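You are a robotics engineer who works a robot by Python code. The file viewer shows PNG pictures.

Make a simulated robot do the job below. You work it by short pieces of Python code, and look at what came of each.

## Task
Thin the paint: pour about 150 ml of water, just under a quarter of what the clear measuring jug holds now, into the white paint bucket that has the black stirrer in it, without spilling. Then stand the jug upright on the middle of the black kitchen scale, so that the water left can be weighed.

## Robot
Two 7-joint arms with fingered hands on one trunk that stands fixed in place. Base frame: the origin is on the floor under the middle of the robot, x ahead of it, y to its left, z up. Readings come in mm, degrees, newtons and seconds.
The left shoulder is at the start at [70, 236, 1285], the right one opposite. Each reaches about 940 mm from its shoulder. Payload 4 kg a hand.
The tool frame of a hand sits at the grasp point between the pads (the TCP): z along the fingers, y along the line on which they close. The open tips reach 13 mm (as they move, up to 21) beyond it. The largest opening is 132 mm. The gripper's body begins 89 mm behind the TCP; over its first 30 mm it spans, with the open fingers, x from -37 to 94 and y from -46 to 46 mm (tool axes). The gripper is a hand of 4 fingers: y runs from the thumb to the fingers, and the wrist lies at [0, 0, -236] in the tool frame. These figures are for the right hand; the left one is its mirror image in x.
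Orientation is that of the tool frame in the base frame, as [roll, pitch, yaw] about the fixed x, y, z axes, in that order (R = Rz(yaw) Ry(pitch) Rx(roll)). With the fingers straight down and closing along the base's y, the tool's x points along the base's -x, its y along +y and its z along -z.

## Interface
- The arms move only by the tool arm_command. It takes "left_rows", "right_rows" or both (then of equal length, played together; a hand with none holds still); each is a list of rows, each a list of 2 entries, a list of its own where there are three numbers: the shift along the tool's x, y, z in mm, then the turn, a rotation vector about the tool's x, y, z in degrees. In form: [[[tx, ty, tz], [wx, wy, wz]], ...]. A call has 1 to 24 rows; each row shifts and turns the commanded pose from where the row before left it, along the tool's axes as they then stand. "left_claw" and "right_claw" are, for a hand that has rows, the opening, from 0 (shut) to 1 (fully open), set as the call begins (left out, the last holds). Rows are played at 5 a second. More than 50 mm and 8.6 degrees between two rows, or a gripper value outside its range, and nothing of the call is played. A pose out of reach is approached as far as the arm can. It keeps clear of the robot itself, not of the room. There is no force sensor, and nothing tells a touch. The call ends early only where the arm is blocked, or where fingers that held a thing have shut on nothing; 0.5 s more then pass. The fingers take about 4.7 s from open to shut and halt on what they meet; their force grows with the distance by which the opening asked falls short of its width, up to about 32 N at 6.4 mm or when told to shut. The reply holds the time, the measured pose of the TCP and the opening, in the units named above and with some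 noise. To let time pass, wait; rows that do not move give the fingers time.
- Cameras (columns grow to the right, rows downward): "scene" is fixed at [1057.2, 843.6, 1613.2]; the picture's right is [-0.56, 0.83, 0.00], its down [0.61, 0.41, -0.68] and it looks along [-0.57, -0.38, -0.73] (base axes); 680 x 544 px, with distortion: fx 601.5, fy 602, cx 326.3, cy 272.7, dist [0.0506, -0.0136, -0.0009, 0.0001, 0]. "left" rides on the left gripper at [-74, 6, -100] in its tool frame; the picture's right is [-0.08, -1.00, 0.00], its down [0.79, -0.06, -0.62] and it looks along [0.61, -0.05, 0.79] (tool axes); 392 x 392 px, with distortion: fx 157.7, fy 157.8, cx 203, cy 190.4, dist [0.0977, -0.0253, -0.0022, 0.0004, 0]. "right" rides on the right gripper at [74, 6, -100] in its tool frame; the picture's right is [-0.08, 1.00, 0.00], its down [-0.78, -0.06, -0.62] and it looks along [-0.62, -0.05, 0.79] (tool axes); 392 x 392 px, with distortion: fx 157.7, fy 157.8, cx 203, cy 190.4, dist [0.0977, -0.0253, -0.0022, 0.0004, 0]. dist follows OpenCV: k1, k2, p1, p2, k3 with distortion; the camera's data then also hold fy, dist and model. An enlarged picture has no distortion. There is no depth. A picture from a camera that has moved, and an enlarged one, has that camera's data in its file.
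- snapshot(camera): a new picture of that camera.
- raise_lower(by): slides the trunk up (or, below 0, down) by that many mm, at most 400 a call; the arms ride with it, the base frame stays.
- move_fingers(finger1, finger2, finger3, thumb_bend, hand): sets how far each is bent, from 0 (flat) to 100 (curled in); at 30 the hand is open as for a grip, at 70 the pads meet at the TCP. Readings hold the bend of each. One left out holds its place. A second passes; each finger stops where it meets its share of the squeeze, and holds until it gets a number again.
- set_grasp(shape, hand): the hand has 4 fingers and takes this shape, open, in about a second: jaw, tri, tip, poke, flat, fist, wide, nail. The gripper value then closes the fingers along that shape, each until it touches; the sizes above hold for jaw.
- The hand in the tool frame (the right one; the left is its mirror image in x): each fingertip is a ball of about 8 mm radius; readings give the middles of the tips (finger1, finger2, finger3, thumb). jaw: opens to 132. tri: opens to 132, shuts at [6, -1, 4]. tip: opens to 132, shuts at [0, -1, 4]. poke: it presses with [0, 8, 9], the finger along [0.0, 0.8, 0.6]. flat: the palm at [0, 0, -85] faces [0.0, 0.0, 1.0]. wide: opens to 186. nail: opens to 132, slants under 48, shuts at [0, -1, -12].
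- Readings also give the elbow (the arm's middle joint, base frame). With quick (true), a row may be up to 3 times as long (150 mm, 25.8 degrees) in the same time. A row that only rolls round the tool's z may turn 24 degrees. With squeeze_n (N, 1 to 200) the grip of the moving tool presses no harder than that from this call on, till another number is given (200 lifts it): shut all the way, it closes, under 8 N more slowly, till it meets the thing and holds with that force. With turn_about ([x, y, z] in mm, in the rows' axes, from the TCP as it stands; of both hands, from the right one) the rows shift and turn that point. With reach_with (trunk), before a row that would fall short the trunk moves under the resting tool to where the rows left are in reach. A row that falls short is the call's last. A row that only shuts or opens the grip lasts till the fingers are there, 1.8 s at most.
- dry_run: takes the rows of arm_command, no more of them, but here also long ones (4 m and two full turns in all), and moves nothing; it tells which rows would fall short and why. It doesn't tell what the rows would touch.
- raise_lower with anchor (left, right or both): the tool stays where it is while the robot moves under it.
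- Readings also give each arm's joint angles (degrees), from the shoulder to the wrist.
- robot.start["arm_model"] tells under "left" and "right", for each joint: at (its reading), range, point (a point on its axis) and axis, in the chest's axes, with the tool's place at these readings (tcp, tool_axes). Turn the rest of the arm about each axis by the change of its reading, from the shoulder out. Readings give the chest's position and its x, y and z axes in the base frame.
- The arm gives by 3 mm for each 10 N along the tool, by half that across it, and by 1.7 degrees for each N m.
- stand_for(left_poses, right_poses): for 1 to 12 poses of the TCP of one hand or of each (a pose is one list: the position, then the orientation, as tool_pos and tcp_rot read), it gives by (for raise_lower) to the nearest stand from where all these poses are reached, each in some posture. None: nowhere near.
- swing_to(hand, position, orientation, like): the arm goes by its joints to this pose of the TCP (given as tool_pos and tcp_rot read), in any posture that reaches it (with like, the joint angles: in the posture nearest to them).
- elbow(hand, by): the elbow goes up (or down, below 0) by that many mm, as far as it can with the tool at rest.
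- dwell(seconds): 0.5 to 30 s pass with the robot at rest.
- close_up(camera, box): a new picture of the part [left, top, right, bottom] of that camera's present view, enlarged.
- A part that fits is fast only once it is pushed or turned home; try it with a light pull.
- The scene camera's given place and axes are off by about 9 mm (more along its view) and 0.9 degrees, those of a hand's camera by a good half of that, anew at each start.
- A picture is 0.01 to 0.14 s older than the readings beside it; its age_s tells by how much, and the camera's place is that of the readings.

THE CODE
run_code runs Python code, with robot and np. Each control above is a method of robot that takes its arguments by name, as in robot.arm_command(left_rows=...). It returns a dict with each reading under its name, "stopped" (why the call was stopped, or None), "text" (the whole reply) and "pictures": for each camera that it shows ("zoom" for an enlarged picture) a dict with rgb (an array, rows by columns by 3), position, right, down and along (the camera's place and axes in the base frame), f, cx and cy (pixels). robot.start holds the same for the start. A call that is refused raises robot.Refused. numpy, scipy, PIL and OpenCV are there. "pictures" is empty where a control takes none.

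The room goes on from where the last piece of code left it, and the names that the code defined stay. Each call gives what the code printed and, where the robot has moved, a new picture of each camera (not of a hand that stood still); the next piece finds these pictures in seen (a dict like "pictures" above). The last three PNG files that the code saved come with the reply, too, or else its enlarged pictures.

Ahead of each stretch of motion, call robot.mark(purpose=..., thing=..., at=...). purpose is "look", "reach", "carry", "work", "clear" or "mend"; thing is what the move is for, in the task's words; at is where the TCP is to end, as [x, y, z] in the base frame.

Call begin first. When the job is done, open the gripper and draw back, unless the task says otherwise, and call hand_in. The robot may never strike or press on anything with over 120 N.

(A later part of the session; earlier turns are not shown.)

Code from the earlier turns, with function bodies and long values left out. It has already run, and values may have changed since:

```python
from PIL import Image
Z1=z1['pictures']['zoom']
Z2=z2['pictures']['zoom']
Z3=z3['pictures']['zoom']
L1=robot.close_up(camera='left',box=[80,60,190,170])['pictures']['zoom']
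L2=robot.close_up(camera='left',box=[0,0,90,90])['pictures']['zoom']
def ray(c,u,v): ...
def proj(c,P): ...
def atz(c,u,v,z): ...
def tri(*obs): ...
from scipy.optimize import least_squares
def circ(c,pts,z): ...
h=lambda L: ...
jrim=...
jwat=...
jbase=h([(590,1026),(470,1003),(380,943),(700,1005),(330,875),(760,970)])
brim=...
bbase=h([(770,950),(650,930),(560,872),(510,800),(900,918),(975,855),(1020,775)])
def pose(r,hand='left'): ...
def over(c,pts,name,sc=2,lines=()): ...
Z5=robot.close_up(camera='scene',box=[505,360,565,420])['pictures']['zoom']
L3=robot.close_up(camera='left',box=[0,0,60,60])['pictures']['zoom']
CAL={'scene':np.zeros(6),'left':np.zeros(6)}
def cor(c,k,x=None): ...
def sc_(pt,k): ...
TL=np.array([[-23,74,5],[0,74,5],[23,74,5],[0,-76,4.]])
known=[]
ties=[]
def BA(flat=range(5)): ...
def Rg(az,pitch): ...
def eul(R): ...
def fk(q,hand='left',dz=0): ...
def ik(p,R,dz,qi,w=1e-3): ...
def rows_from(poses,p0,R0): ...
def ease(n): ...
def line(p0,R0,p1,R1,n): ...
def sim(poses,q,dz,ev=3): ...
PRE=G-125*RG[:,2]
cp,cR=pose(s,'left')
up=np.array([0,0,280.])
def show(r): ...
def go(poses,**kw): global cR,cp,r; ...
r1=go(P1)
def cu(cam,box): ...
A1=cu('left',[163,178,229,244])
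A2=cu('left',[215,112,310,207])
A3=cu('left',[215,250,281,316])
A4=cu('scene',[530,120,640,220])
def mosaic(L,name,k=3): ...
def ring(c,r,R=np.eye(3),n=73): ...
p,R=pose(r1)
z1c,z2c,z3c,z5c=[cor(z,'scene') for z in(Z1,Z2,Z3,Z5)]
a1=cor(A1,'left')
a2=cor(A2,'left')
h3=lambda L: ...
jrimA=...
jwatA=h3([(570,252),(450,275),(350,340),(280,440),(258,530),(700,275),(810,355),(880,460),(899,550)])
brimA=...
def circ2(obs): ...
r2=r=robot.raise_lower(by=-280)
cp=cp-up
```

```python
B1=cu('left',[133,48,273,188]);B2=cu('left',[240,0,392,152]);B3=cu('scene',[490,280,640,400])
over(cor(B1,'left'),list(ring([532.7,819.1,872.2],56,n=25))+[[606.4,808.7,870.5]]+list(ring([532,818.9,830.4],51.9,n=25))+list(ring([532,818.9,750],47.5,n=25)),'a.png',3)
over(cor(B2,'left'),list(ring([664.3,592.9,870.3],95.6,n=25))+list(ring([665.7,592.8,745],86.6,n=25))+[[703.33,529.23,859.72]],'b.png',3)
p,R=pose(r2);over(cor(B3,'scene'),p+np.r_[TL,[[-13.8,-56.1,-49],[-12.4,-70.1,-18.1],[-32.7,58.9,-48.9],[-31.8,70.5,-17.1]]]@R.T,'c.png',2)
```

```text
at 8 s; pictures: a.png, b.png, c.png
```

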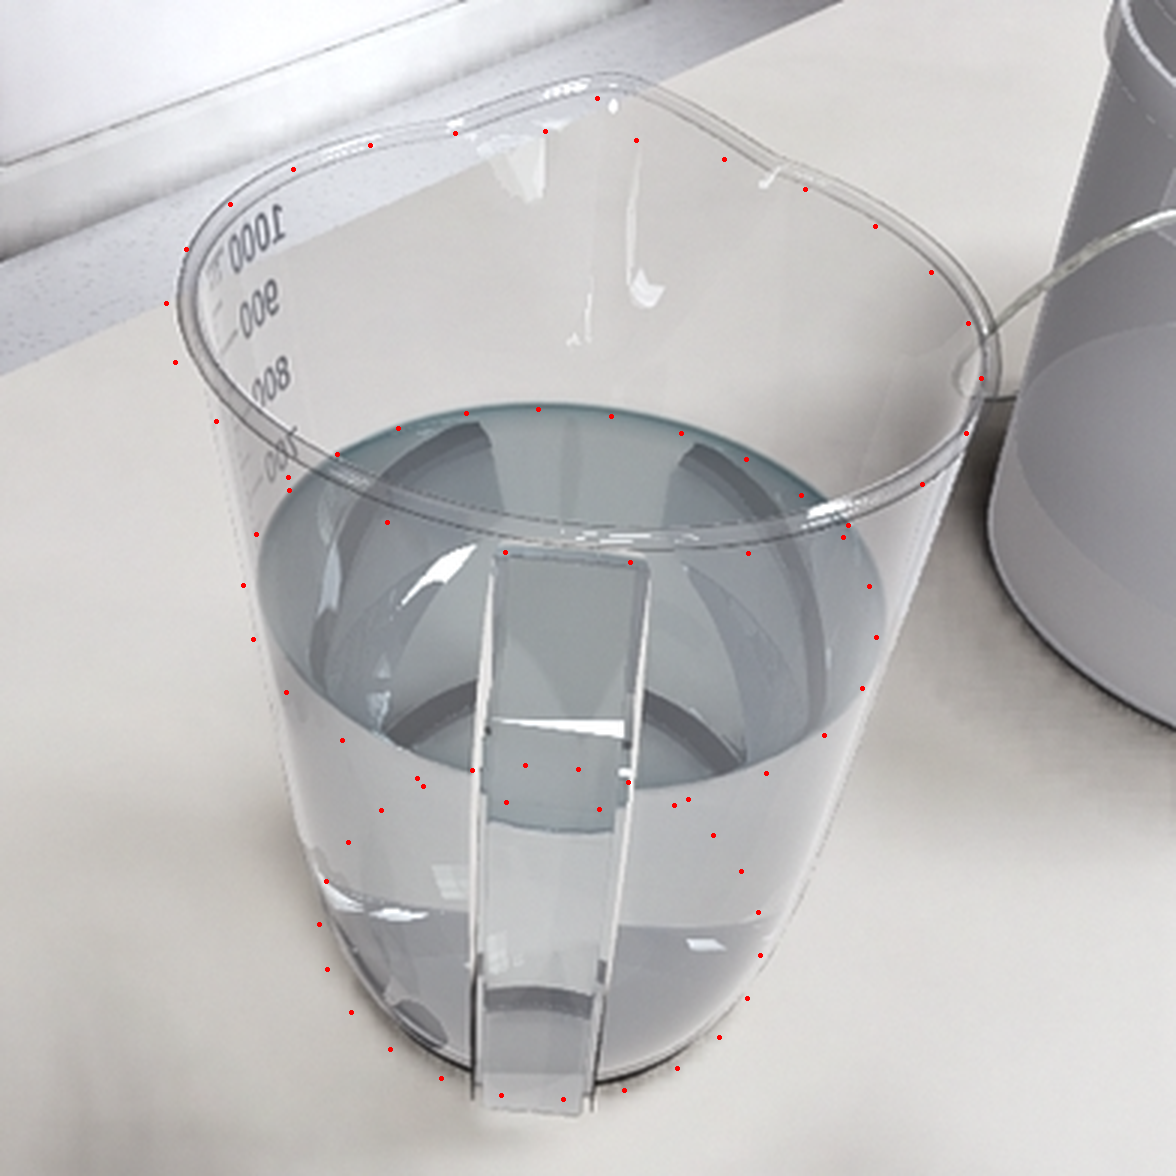

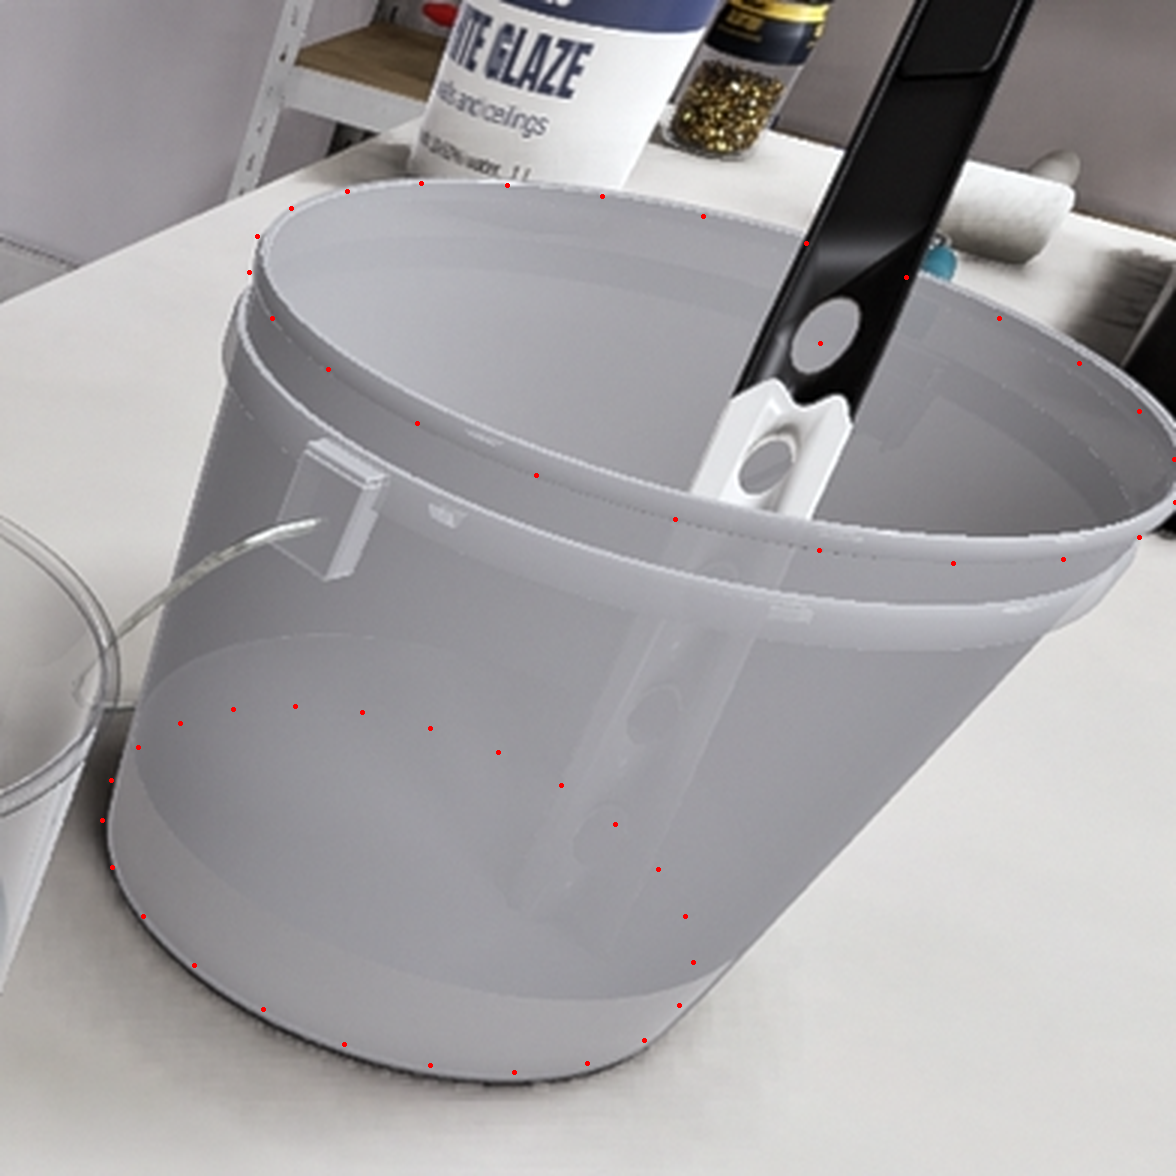

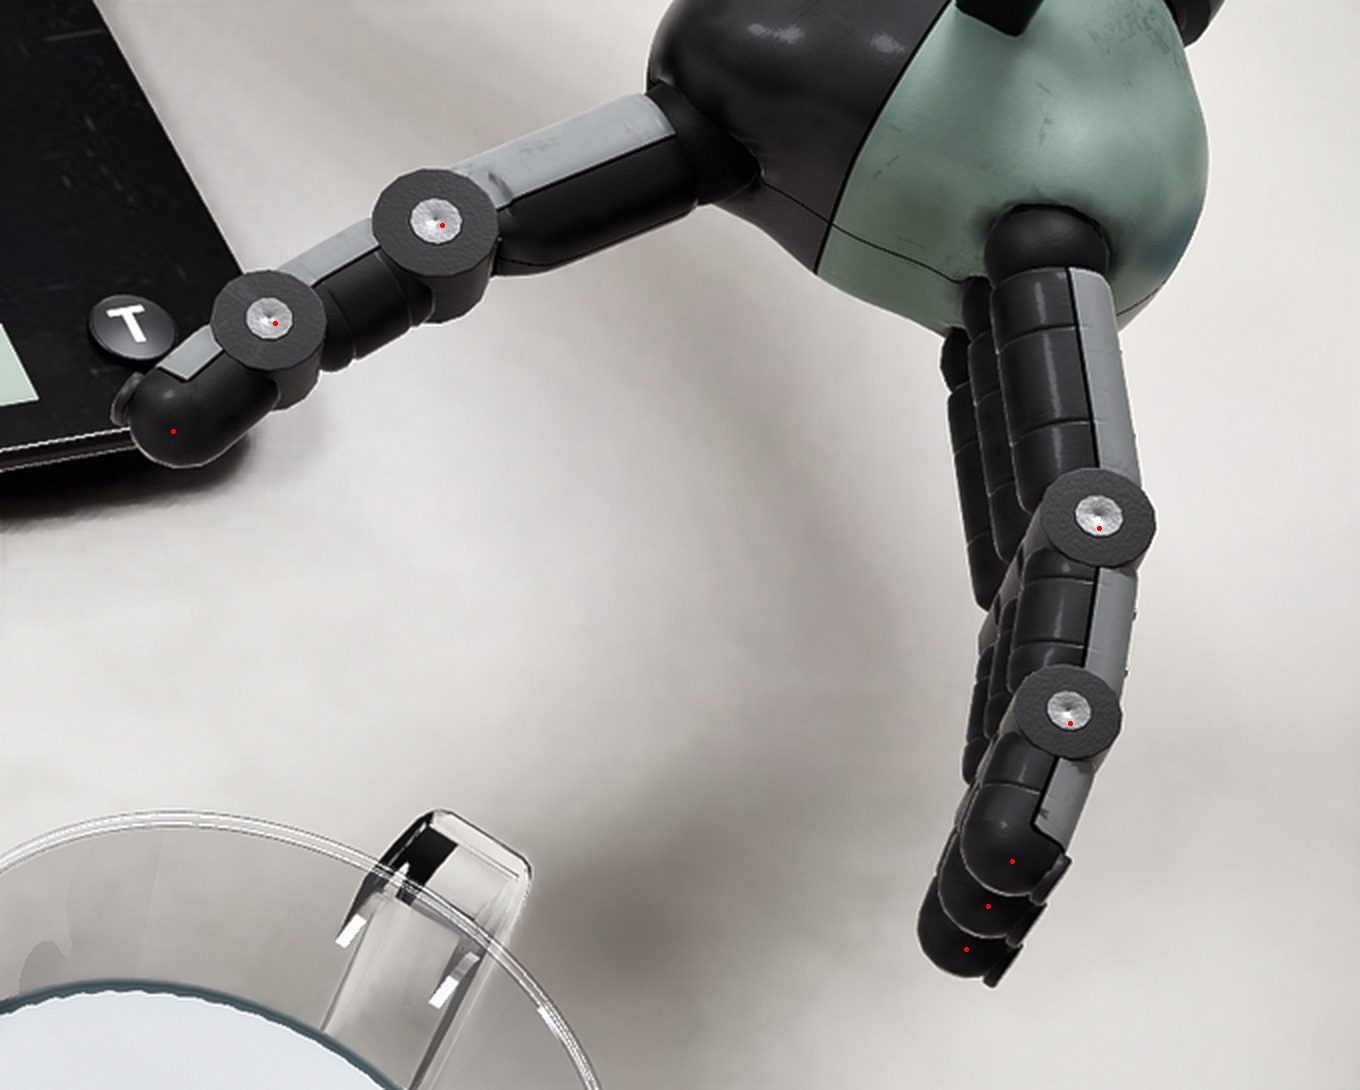

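```python
jrimB=h3([(380,143),(290,172),(220,220),(186,295),(215,375),(300,455),(420,513),(570,538),(720,535),(850,505),(950,450),(991,375),(965,295),(890,222),(810,178)])
jwatB=h3([(540,402),(400,425),(300,485),(258,570),(290,660),(380,738),(460,770),(680,785),(800,745),(870,680),(886,620),(850,530),(760,455),(650,413)])
jbaseB=h3([(600,1078),(660,1061),(470,1069),(410,1040)])
brimB=h3([(500,181),(380,185),(290,212),(255,260),(300,335),(420,415),(560,475),(700,518),(860,547),(1000,556),(1120,535),(1140,405),(1040,337),(940,285),(760,225),(630,195)])
bbaseB=h3([(107,820),(135,905),(220,985),(340,1050),(480,1080),(600,1066),(660,1035)])
bbaseA=h3([(174,860),(205,960),(290,1050),(400,1108),(520,1127),(620,1103)])
ties[7].append(('left',B2,sc_((826,336),3),1.5))
for i,uv in zip((8,9,10),[(450,125),(775,165),(612,82)]):ties[i].append(('left',B1,sc_(uv,3),2.5))
p,R=pose(r2)
for t,uv in zip(TL,[(1010,845),(985,888),(965,930),(183,415)]):known.append(('scene',B3,p+R@t,sc_(uv,2),3))
view={}
for i,L in enumerate([(L1,L2),(A1,A2,A3),(B1,B2)]):
    for c in L:view[id(c)]=i
circs=[([('scene',Z1,jrim),('left',A1,jrimA),('left',B1,jrimB)],0,1.),([('scene',Z1,jwat),('left',A1,jwatA),('left',B1,jwatB)],0,1.),([('scene',Z1,jbase),('left',B1,jbaseB)],0,2),
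 ([('scene',Z2,brim),('left',A2,brimA),('left',B2,brimB)],1,3),([('scene',Z2,bbase),('left',A2,bbaseA),('left',B2,bbaseB)],1,3)]
def atzs(c,pts,z):
    pts=np.array(pts);d=np.outer((pts[:,0]-c['cx'])/c['f'],c['right'])+np.outer((pts[:,1]-c['cy'])/c['f'],c['down'])+c['along']
    return c['position']+d*((z-c['position'][2])/d[:,2])[:,None]
P0=[tri(*[(cor(c,k),*uv) for k,c,uv,_ in t])[0] for t in ties]
def f(x):
    X={'scene':x[:6],'left':x[6:12]};V=x[12:30].reshape(3,6);C=x[30:34].reshape(2,2);ZR_=x[34:44].reshape(5,2);P=x[44:].reshape(-1,3)
    ca={}
    def cc(c,k):
        if id(c) not in ca:ca[id(c)]=cor(c,k,X[k]+(V[view[id(c)]] if id(c) in view else 0))
        return ca[id(c)]
    r=[x[:6]/[5,5,9,.6,.6,.6],x[6:12]/[3,3,5,.35,.35,.35],(V/[1,1,1,.2,.2,.2]).ravel()]
    for k,c,t,uv,sg in known:r.append((proj(cc(c,k),t)[0]-uv)/sg)
    for t,q in zip(ties,P):
        for k,c,uv,sg in t:r.append((proj(cc(c,k),q)[0]-uv)/sg)
    r.append((P[:5,2]-P[:5,2].mean())/.4)
    for (obs,j,sg),(z,rr) in zip(circs,ZR_):
        for k,c,pts in obs:r.append((np.linalg.norm(atzs(cc(c,k),pts,z)[:,:2]-C[j],axis=1)-rr)/sg)
    return np.concatenate(r)
o=least_squares(f,np.r_[CAL['scene'],CAL['left'],np.zeros(18),532,819,665,593,872,56,830,52,750,47,870,95,745,86,np.ravel(P0)])
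sd=np.sqrt(np.diag(np.linalg.inv(o.jac.T@o.jac)))
CAL['scene']=o.x[:6];CAL['left']=o.x[6:12];VW=o.x[12:30].reshape(3,6)
with np.printoptions(precision=2):
    print(o.cost,CAL,VW,o.x[30:34],o.x[34:44].reshape(5,2),o.x[44:].reshape(-1,3),sd[30:47],sep='\n')
```

```text
32.343331784433175
{'scene': array([ -7.26,  -4.29, -11.84,   0.24,   0.69,   0.5 ]), 'left': array([-0.82,  3.47, -2.62,  0.15,  0.18, -0.02])}
[[ 0.03 -0.15  0.09  0.02 -0.02  0.11]
 [ 0.28 -0.54  0.21  0.1   0.04 -0.01]
 [-1.37  0.55 -0.63 -0.01 -0.08 -0.1 ]]
[535.27 819.48 667.06 592.53]
[[872.55  55.88]
 [830.47  51.86]
 [750.49  46.63]
 [870.67  95.9 ]
 [741.95  86.71]]
[[346.9  661.24 758.93]
 [303.72 704.02 758.84]
 [321.25 720.86 758.86]
 [363.77 678.33 758.92]
 [209.19 565.93 758.83]
 [794.65 491.53 934.58]
 [773.03 479.12 934.34]
 [705.98 528.98 860.64]
 [588.46 837.09 872.6 ]
 [579.46 785.76 872.47]
 [609.46 808.87 871.82]]
[0.75 0.45 0.96 1.03 1.02 0.19 1.11 0.21 4.15 2.03 1.32 0.49 2.27 1.19
 1.36 0.77 1.97]
at 8 s; pictures: none, as the robot has not moved
```

```python
def cv_(c):return cor(c,'left',CAL['left']+VW[view[id(c)]])
J=np.array([535.3,819.5,742.]);az=np.radians(-9);a=np.array([np.cos(az),np.sin(az),0]);n=np.array([-a[1],a[0],0]);RJ0=np.c_[a,n,[0,0,1]]
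l2=cv_(L2);a1=cv_(A1);b1=cv_(B1);z5c=cor(Z5,'scene')
for uv in[(122,135),(0,133),(60,143),(118,147),(0,88),(60,108),(115,118),(0,41),(60,52),(130,60)]:
    o_,d=ray(l2,*uv);out=[]
    for off in(-9,0,9):
        t=((J+n*off-o_)@n)/(d@n);q=o_+d*t-J;out.append(np.array([q@a,q[2]]))
    print(uv,out)
for uv,w in[((362,85),(628,743)),((459,140),(488,730)),((362,85),(626,790)),((459,140),(484,780))]:
    q,e=tri((z5c,*uv),(b1,*sc_(w,3)));print((q-J)@RJ0,np.array(e),proj(a1,q)*3)
for uv,w in[((480,1108),(480,1108)),((580,1116),(583,1114)),((486,900),(488,730)),((607,912),(628,743))]:
    q,e=tri((a1,*sc_(uv,3)),(b1,*sc_(w,3)));print((q-J)@RJ0,np.array(e),proj(z5c,q),proj(l2,q))
mosaic([L2,L3],'a.png',2)
```

```text
(122, 135) [array([-78.7,  46.5]), array([-79.8,  34.5]), array([-80.9,  22.4])]
(0, 133) [array([-84.1, 116. ]), array([-85.3, 105.6]), array([-86.5,  95.1])]
(60, 143) [array([-85. ,  86.1]), array([-86.3,  74.9]), array([-87.5,  63.8])]
(118, 147) [array([-83.7,  51.5]), array([-85. ,  39.5]), array([-86.2,  27.5])]
(0, 88) [array([-68.6, 108.1]), array([-69.4,  97.4]), array([-70.3,  86.8])]
(60, 108) [array([-72. ,  79.7]), array([-72.9,  68.4]), array([-73.9,  57.1])]
(115, 118) [array([-72.3,  47.9]), array([-73.3,  35.9]), array([-74.2,  23.9])]
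(0, 41) [array([-52.6,  99.9]), array([-53.1,  89.1]), array([-53.6,  78.3])]
(60, 52) [array([-51.6,  69.6]), array([-52. ,  58.1]), array([-52.5,  46.6])]
(130, 60) [array([-48.3,  27.2]), array([-48.6,  14.7]), array([-49. ,   2.1])]
[-78.9  -8.4 120.9] [0.2 0.2] [[602.3 943.2]]
[-79.5   8.3 121.3] [0.7 0.7] [[481.3 937.6]]
[-82.1  -8.9 116.8] [0. 0.] [[602.6 975.4]]
[-82.9   8.  117. ] [0.4 0.4] [[480.4 971.8]]
[-84.6   7.8  52.5] [0.1 0.1] [[360.7 340.6]] [[ 79.6 138.7]]
[-85.2  -8.1  54. ] [0.2 0.2] [[282.8 280.8]] [[112.9 149.6]]
[-71.9   8.3 115. ] [0.1 0.1] [[422.6 188.3]] [[-57.8  82.9]]
[-72.6  -8.8 115.6] [0.1 0.1] [[332.  125.1]] [[-12.4  97.6]]
at 8 s; pictures: a.png
```

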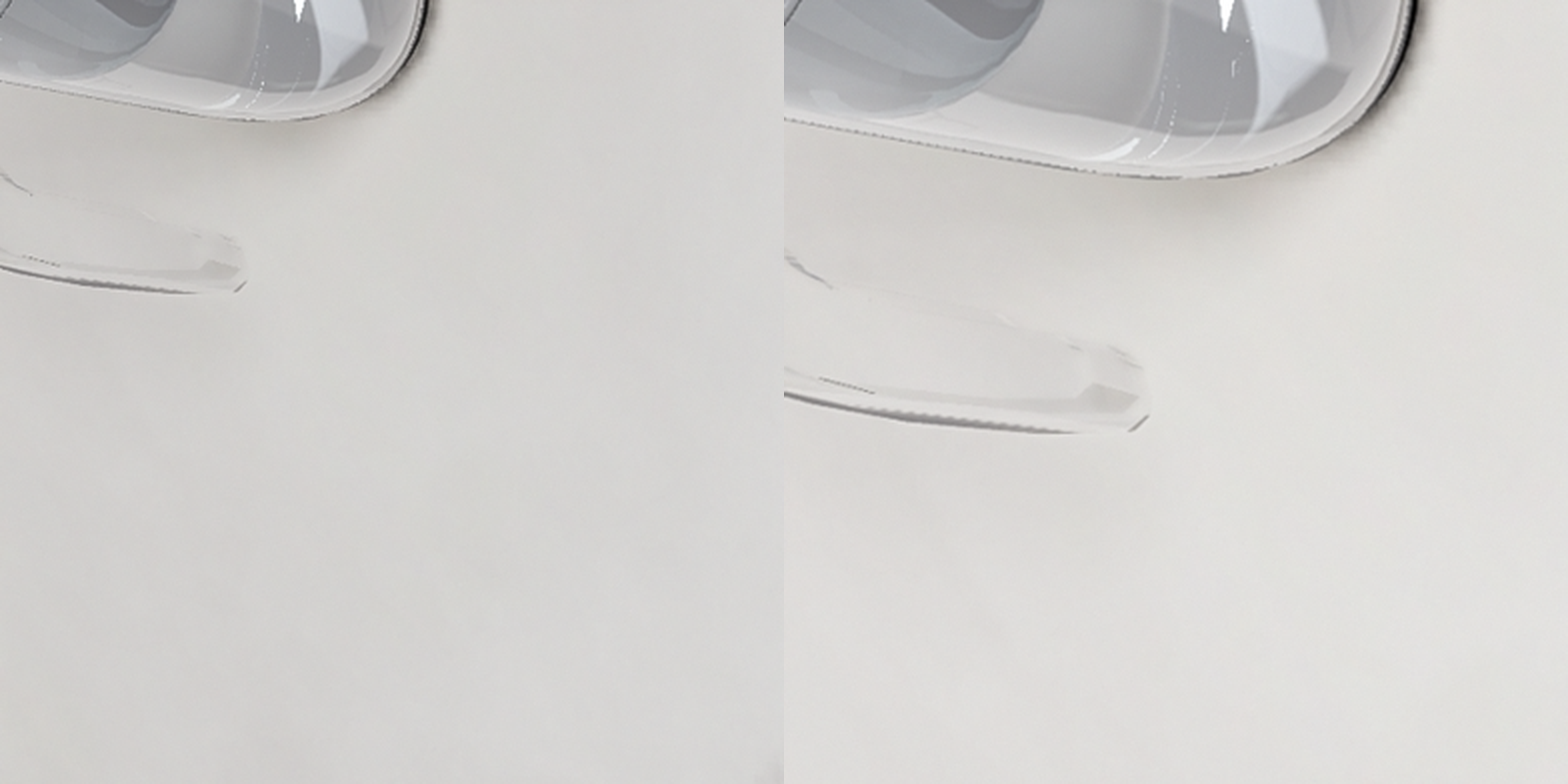

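```python
cp=np.array(r2['left_tool_pos'])*.7+cp*.3
RG=Rg(-9,15);G=np.array([535.3,818.5,812.])-8*RG[:,2]
P2=line(cp,cR,G,RG,11)
d=robot.dry_run(left_rows=rows_from(P2,cp,cR));print(d['text'])
if 'every row is in reach' in d['text']:
    robot.mark(purpose='reach',thing='clear measuring jug',at=G.tolist())
    r3=go(P2)
    C1=cu('scene',[440,335,610,480]);mosaic([C1],'a.png',2)
```

```text
every row is in reach
left fingertips at the last pose, as now bent (base frame): [[551.0, 892.0, 837.0], [545.0, 893.0, 815.0], [540.0, 894.0, 792.0], [521.0, 745.0, 814.0]]
None
11.3
tool_pos=[529.4, 820.1, 813.8]
tcp_rot=[179.0, 75.1, 169.9]
finger_gap=131.8
bend=[30.0, 30.0, 30.0, 30.0]
fingertips=[[-22.5, 73.5, 4.6], [-0.1, 74.0, 5.9], [23.9, 73.7, 4.6], [0.0, -76.0, 3.7]]
joint angles=[56.3, 84.9, -98.9, 35.3, 45.1, 49.6, -149.0]
elbow=[119.1, 578.8, 967.2]
[3.8, 2.8, 1004.5]
[556.0, 60.8, 851.0]
err [ 1.7  0.4 -0.3] [ 0.2 -0.1 -0.1]
at 11 s; pictures: scene, left, a.png
```

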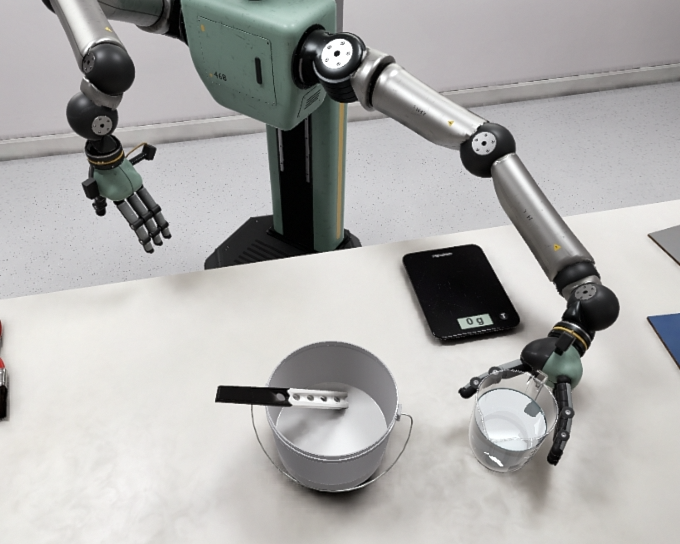

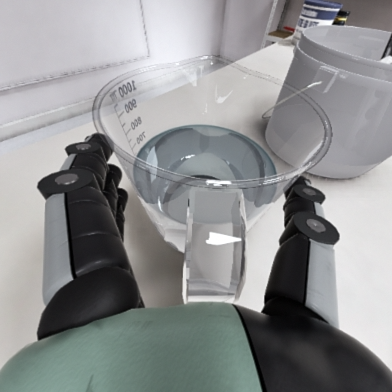

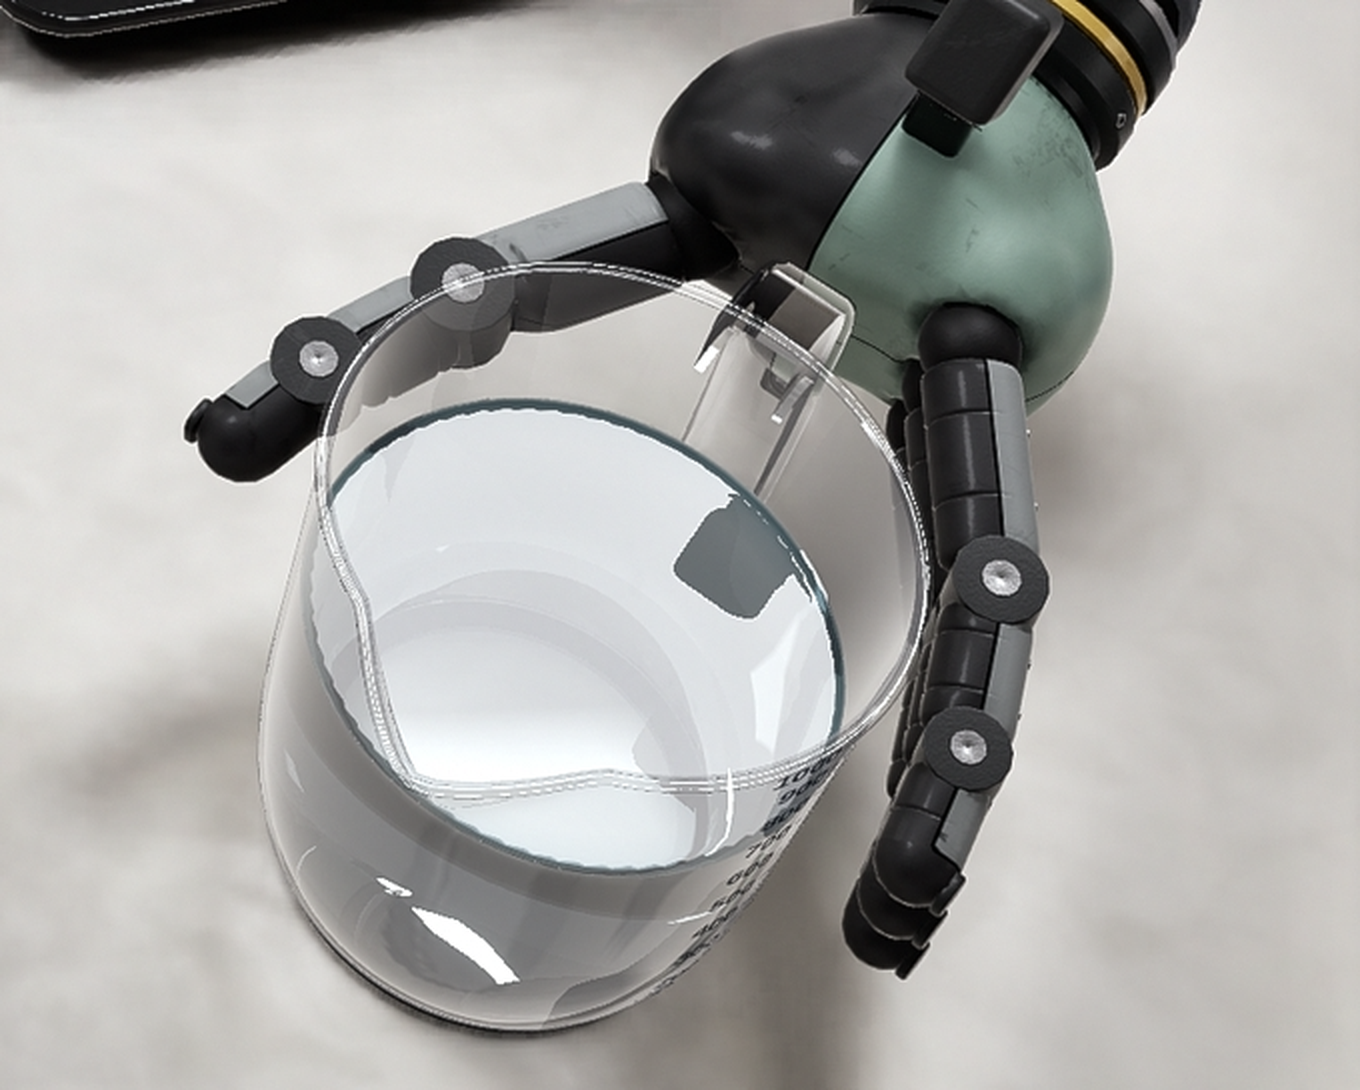

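```python
LC=seen['left']
C2=cu('left',[75,35,345,305]);C3=cu('left',[95,70,195,170])
def jug_pts(Jp,RJ):
    return list(ring(Jp+RJ@[0,0,130.5],55.9,RJ,n=25))+[Jp+RJ@[75,0,130]]
over(cor(C2,'left'),jug_pts(J,RJ0)+list(ring(J+[0,0,88.5],51.9,n=25)),'a.png',3)
mosaic([C3],'b.png',3)
p,R=pose(r3);over(cor(C1,'scene'),jug_pts(J,RJ0)+list(p+TL@R.T),'c.png',2)
print((J+[0,0,70]-p)@R)
```

```text
[0.2 0.3 6.2]
at 11 s; pictures: a.png, b.png, c.png
```

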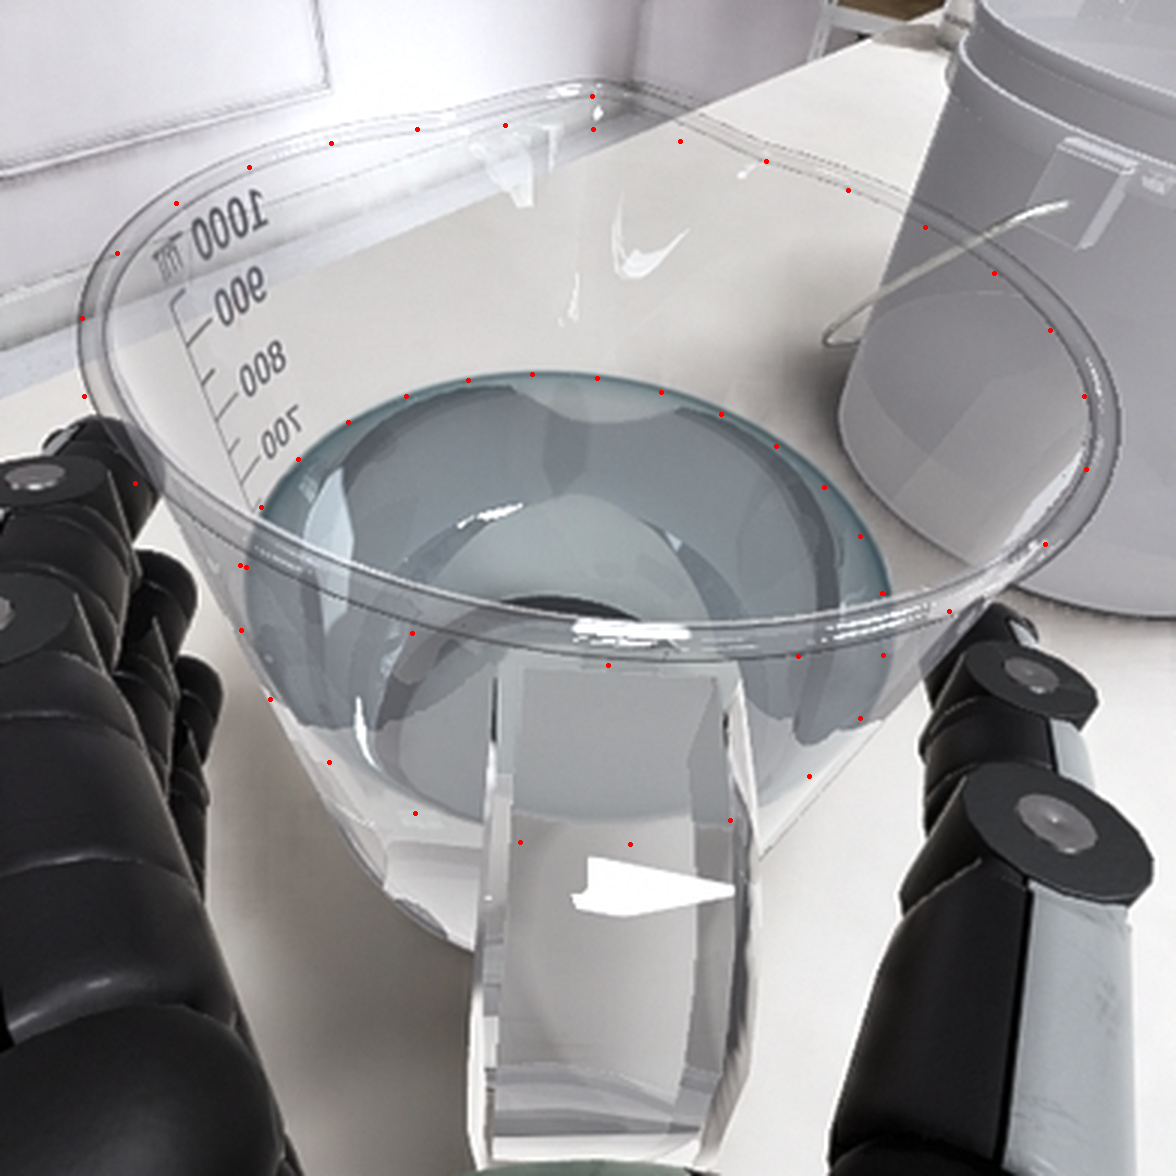

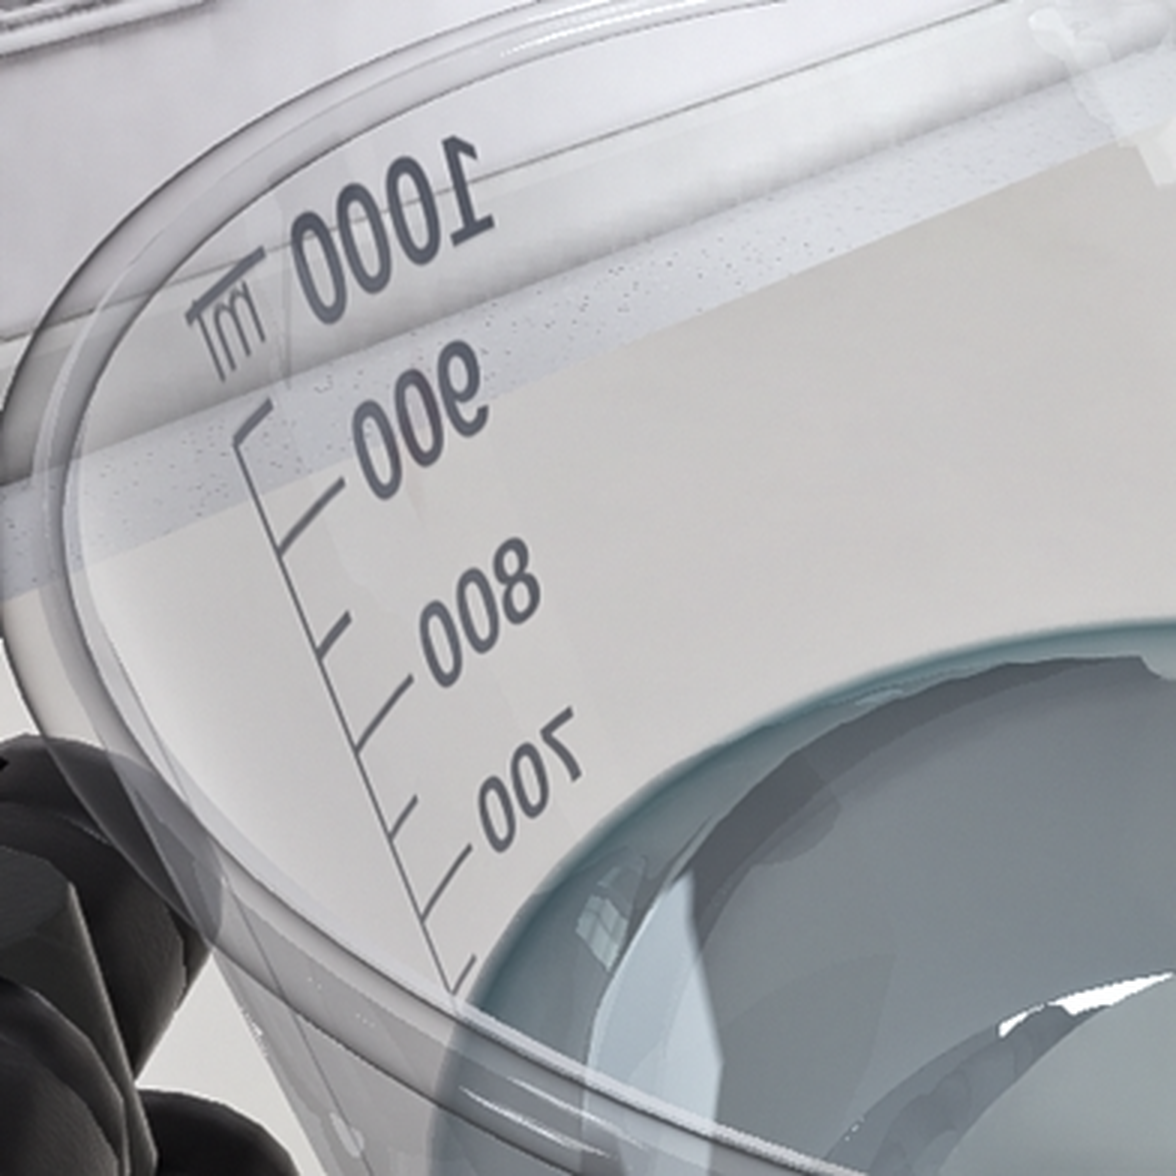

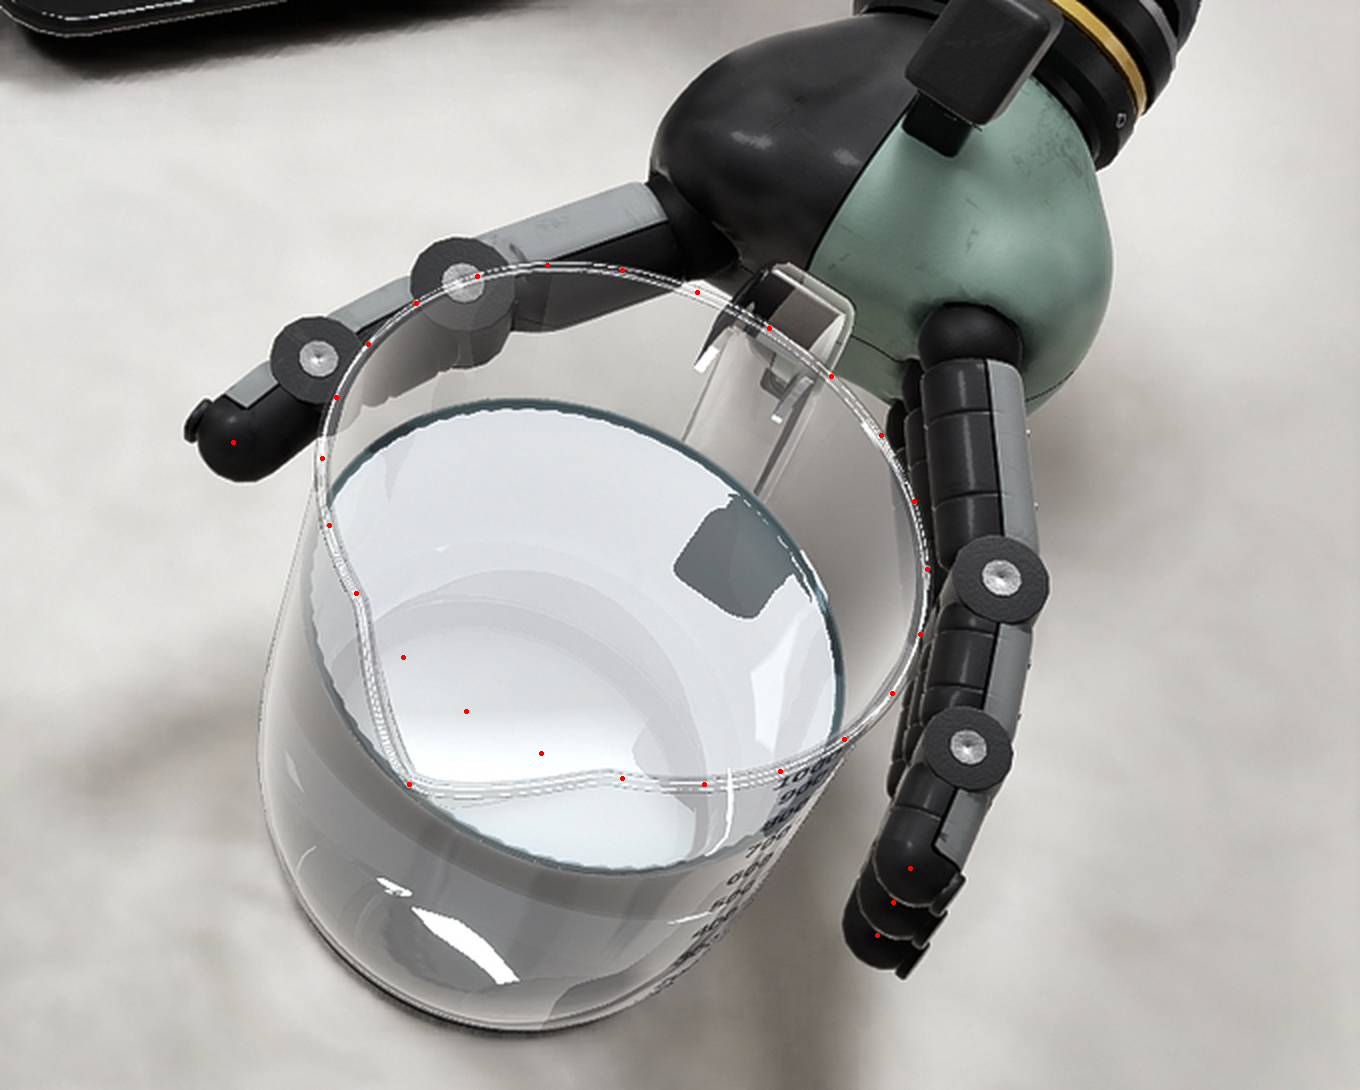

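```python
robot.mark(purpose='reach',thing='clear measuring jug',at=G.tolist())
r4=go([(cp,cR)],left_claw=0)
D1=cu('scene',[440,335,610,480]);D2=cu('left',[75,35,345,305])
over(cor(D1,'scene'),jug_pts(J,RJ0),'a.png',2);over(cor(D2,'left'),jug_pts(J,RJ0),'b.png',3)
```

```text
None
13.6
tool_pos=[528.9, 820.4, 813.5]
tcp_rot=[179.0, 75.0, 169.8]
finger_gap=97.9
bend=[39.0, 40.0, 41.0, 41.0]
fingertips=[[-23.2, 57.7, 5.5], [-0.2, 58.0, 4.5], [23.4, 55.4, 5.2], [0.1, -58.7, 4.2]]
joint angles=[56.1, 84.9, -98.6, 35.0, 45.2, 50.0, -148.9]
elbow=[119.1, 578.8, 967.2]
[3.9, 3.2, 1004.5]
[556.1, 61.2, 850.9]
err [ 1.2  0.7 -0.6] [ 0.3 -0.  -0.2]
at 14 s; pictures: scene, left, a.png, b.png
```

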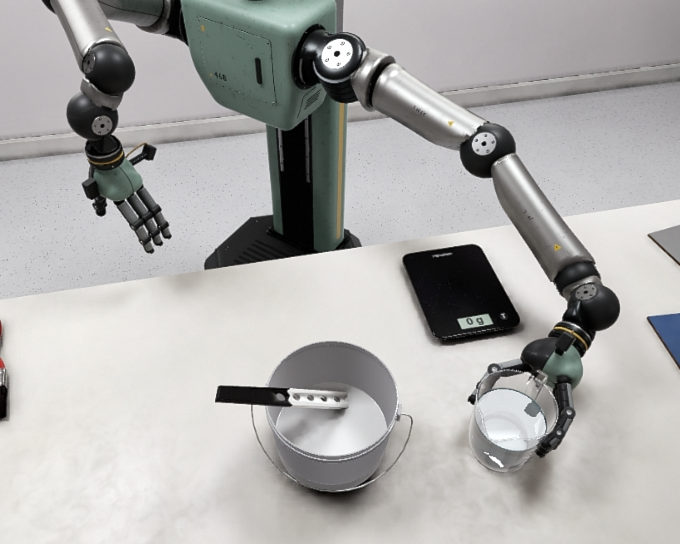

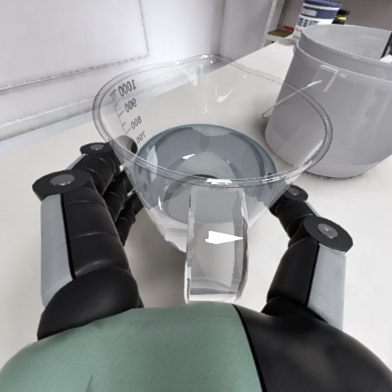

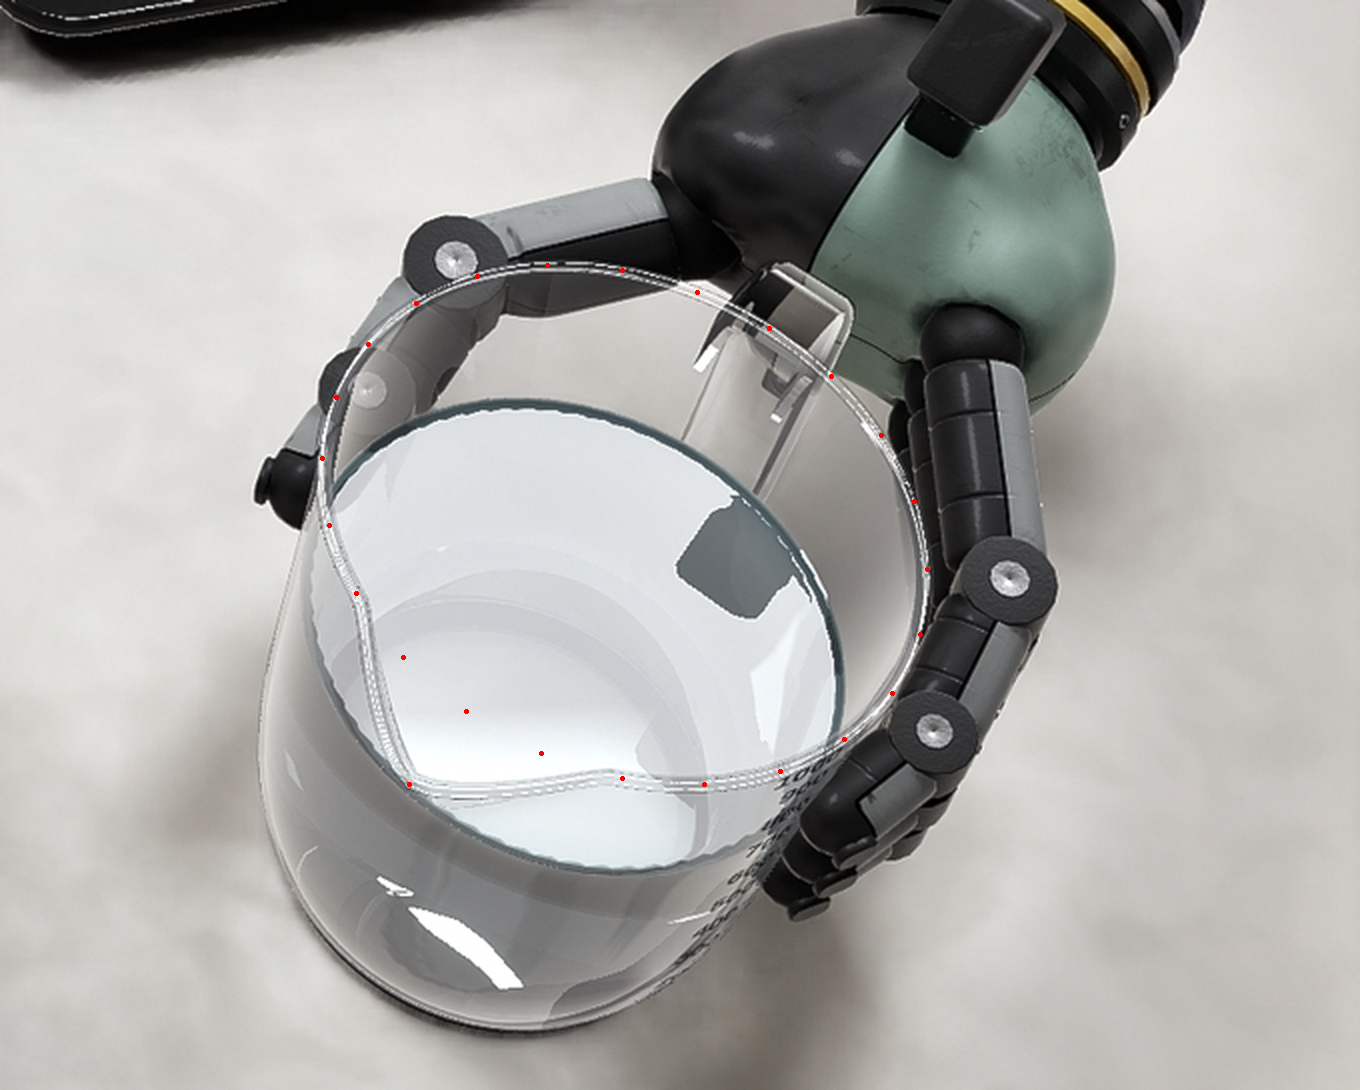

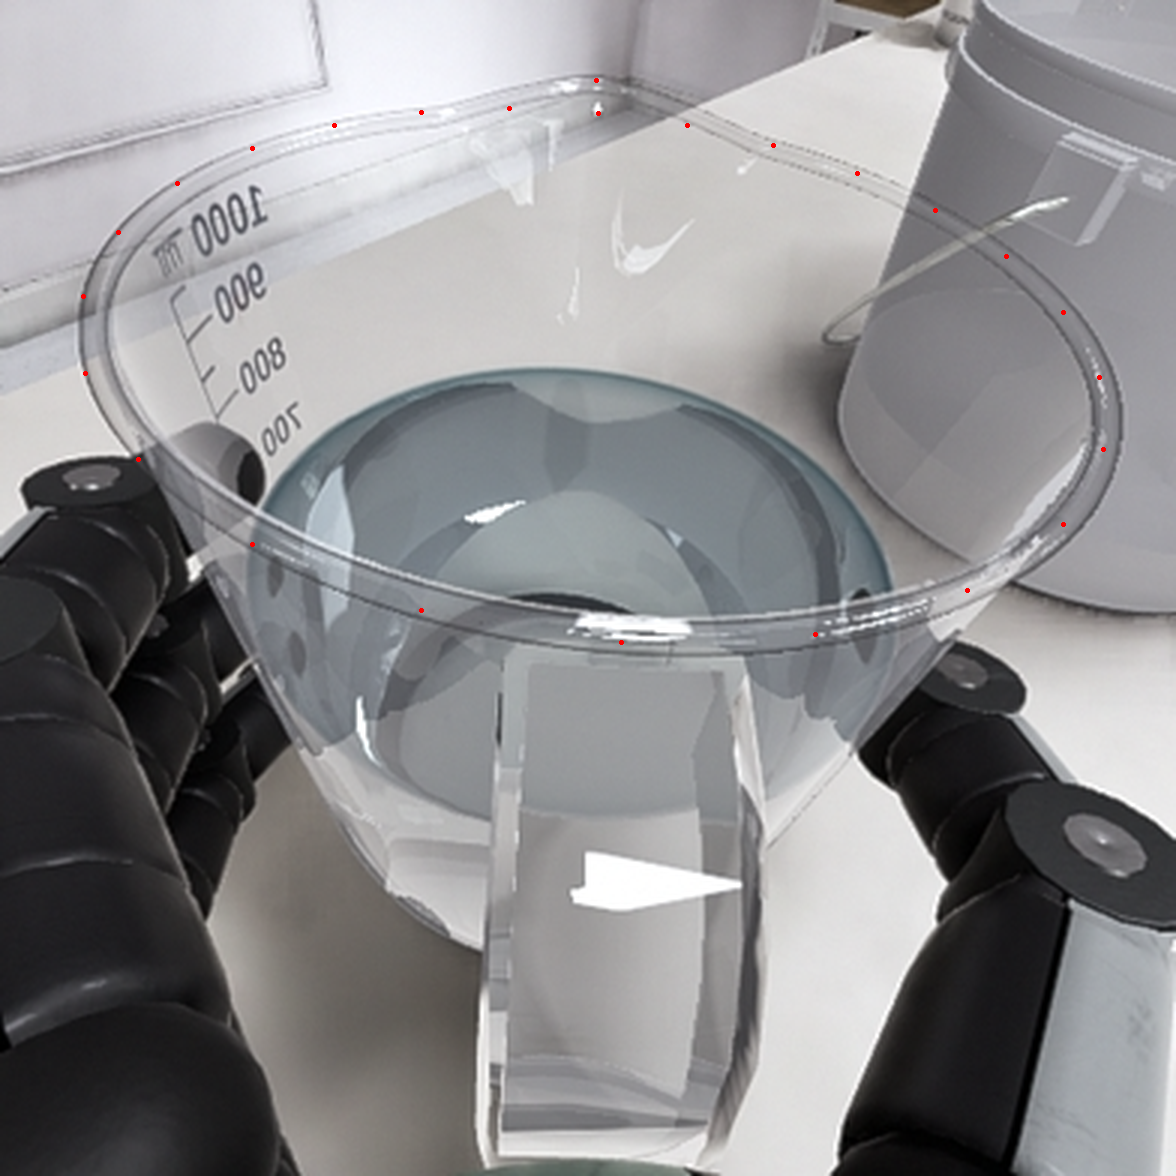

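```python
cp=(np.array(r3['left_tool_pos'])+np.array(r4['left_tool_pos'])+cp)/3
G0,RG0=cp.copy(),cR.copy()
tJ=cR.T@(J-cp);RtJ=cR.T@RJ0
P3=line(cp,cR,cp+[-3,-5,40],cR,7)
robot.mark(purpose='carry',thing='clear measuring jug',at=P3[-1][0].tolist())
r5=go(P3)
E1=cu('scene',[440,325,610,470]);E2=cu('left',[75,35,345,305])
p,R=pose(r5)
over(cor(E1,'scene'),jug_pts(p+R@tJ,R@RtJ),'a.png',2);over(cor(E2,'left'),jug_pts(p+R@tJ,R@RtJ),'b.png',3)
```

```text
None
15.4
tool_pos=[525.5, 813.7, 854.2]
tcp_rot=[178.9, 74.8, 170.0]
finger_gap=97.0
bend=[39.0, 40.0, 41.0, 43.0]
fingertips=[[-23.2, 57.7, 5.5], [-0.4, 57.3, 5.1], [22.6, 55.2, 6.2], [0.1, -58.7, 4.2]]
joint angles=[68.7, 95.6, -92.5, 53.7, 13.1, 49.8, -174.3]
elbow=[68.9, 585.0, 1004.7]
[4.5, 4.4, 1004.5]
[555.6, 62.3, 851.7]
err [-0.2 -1.4  0.4] [0.3 0.1 0.1]
at 15 s; pictures: scene, left, a.png, b.png
```

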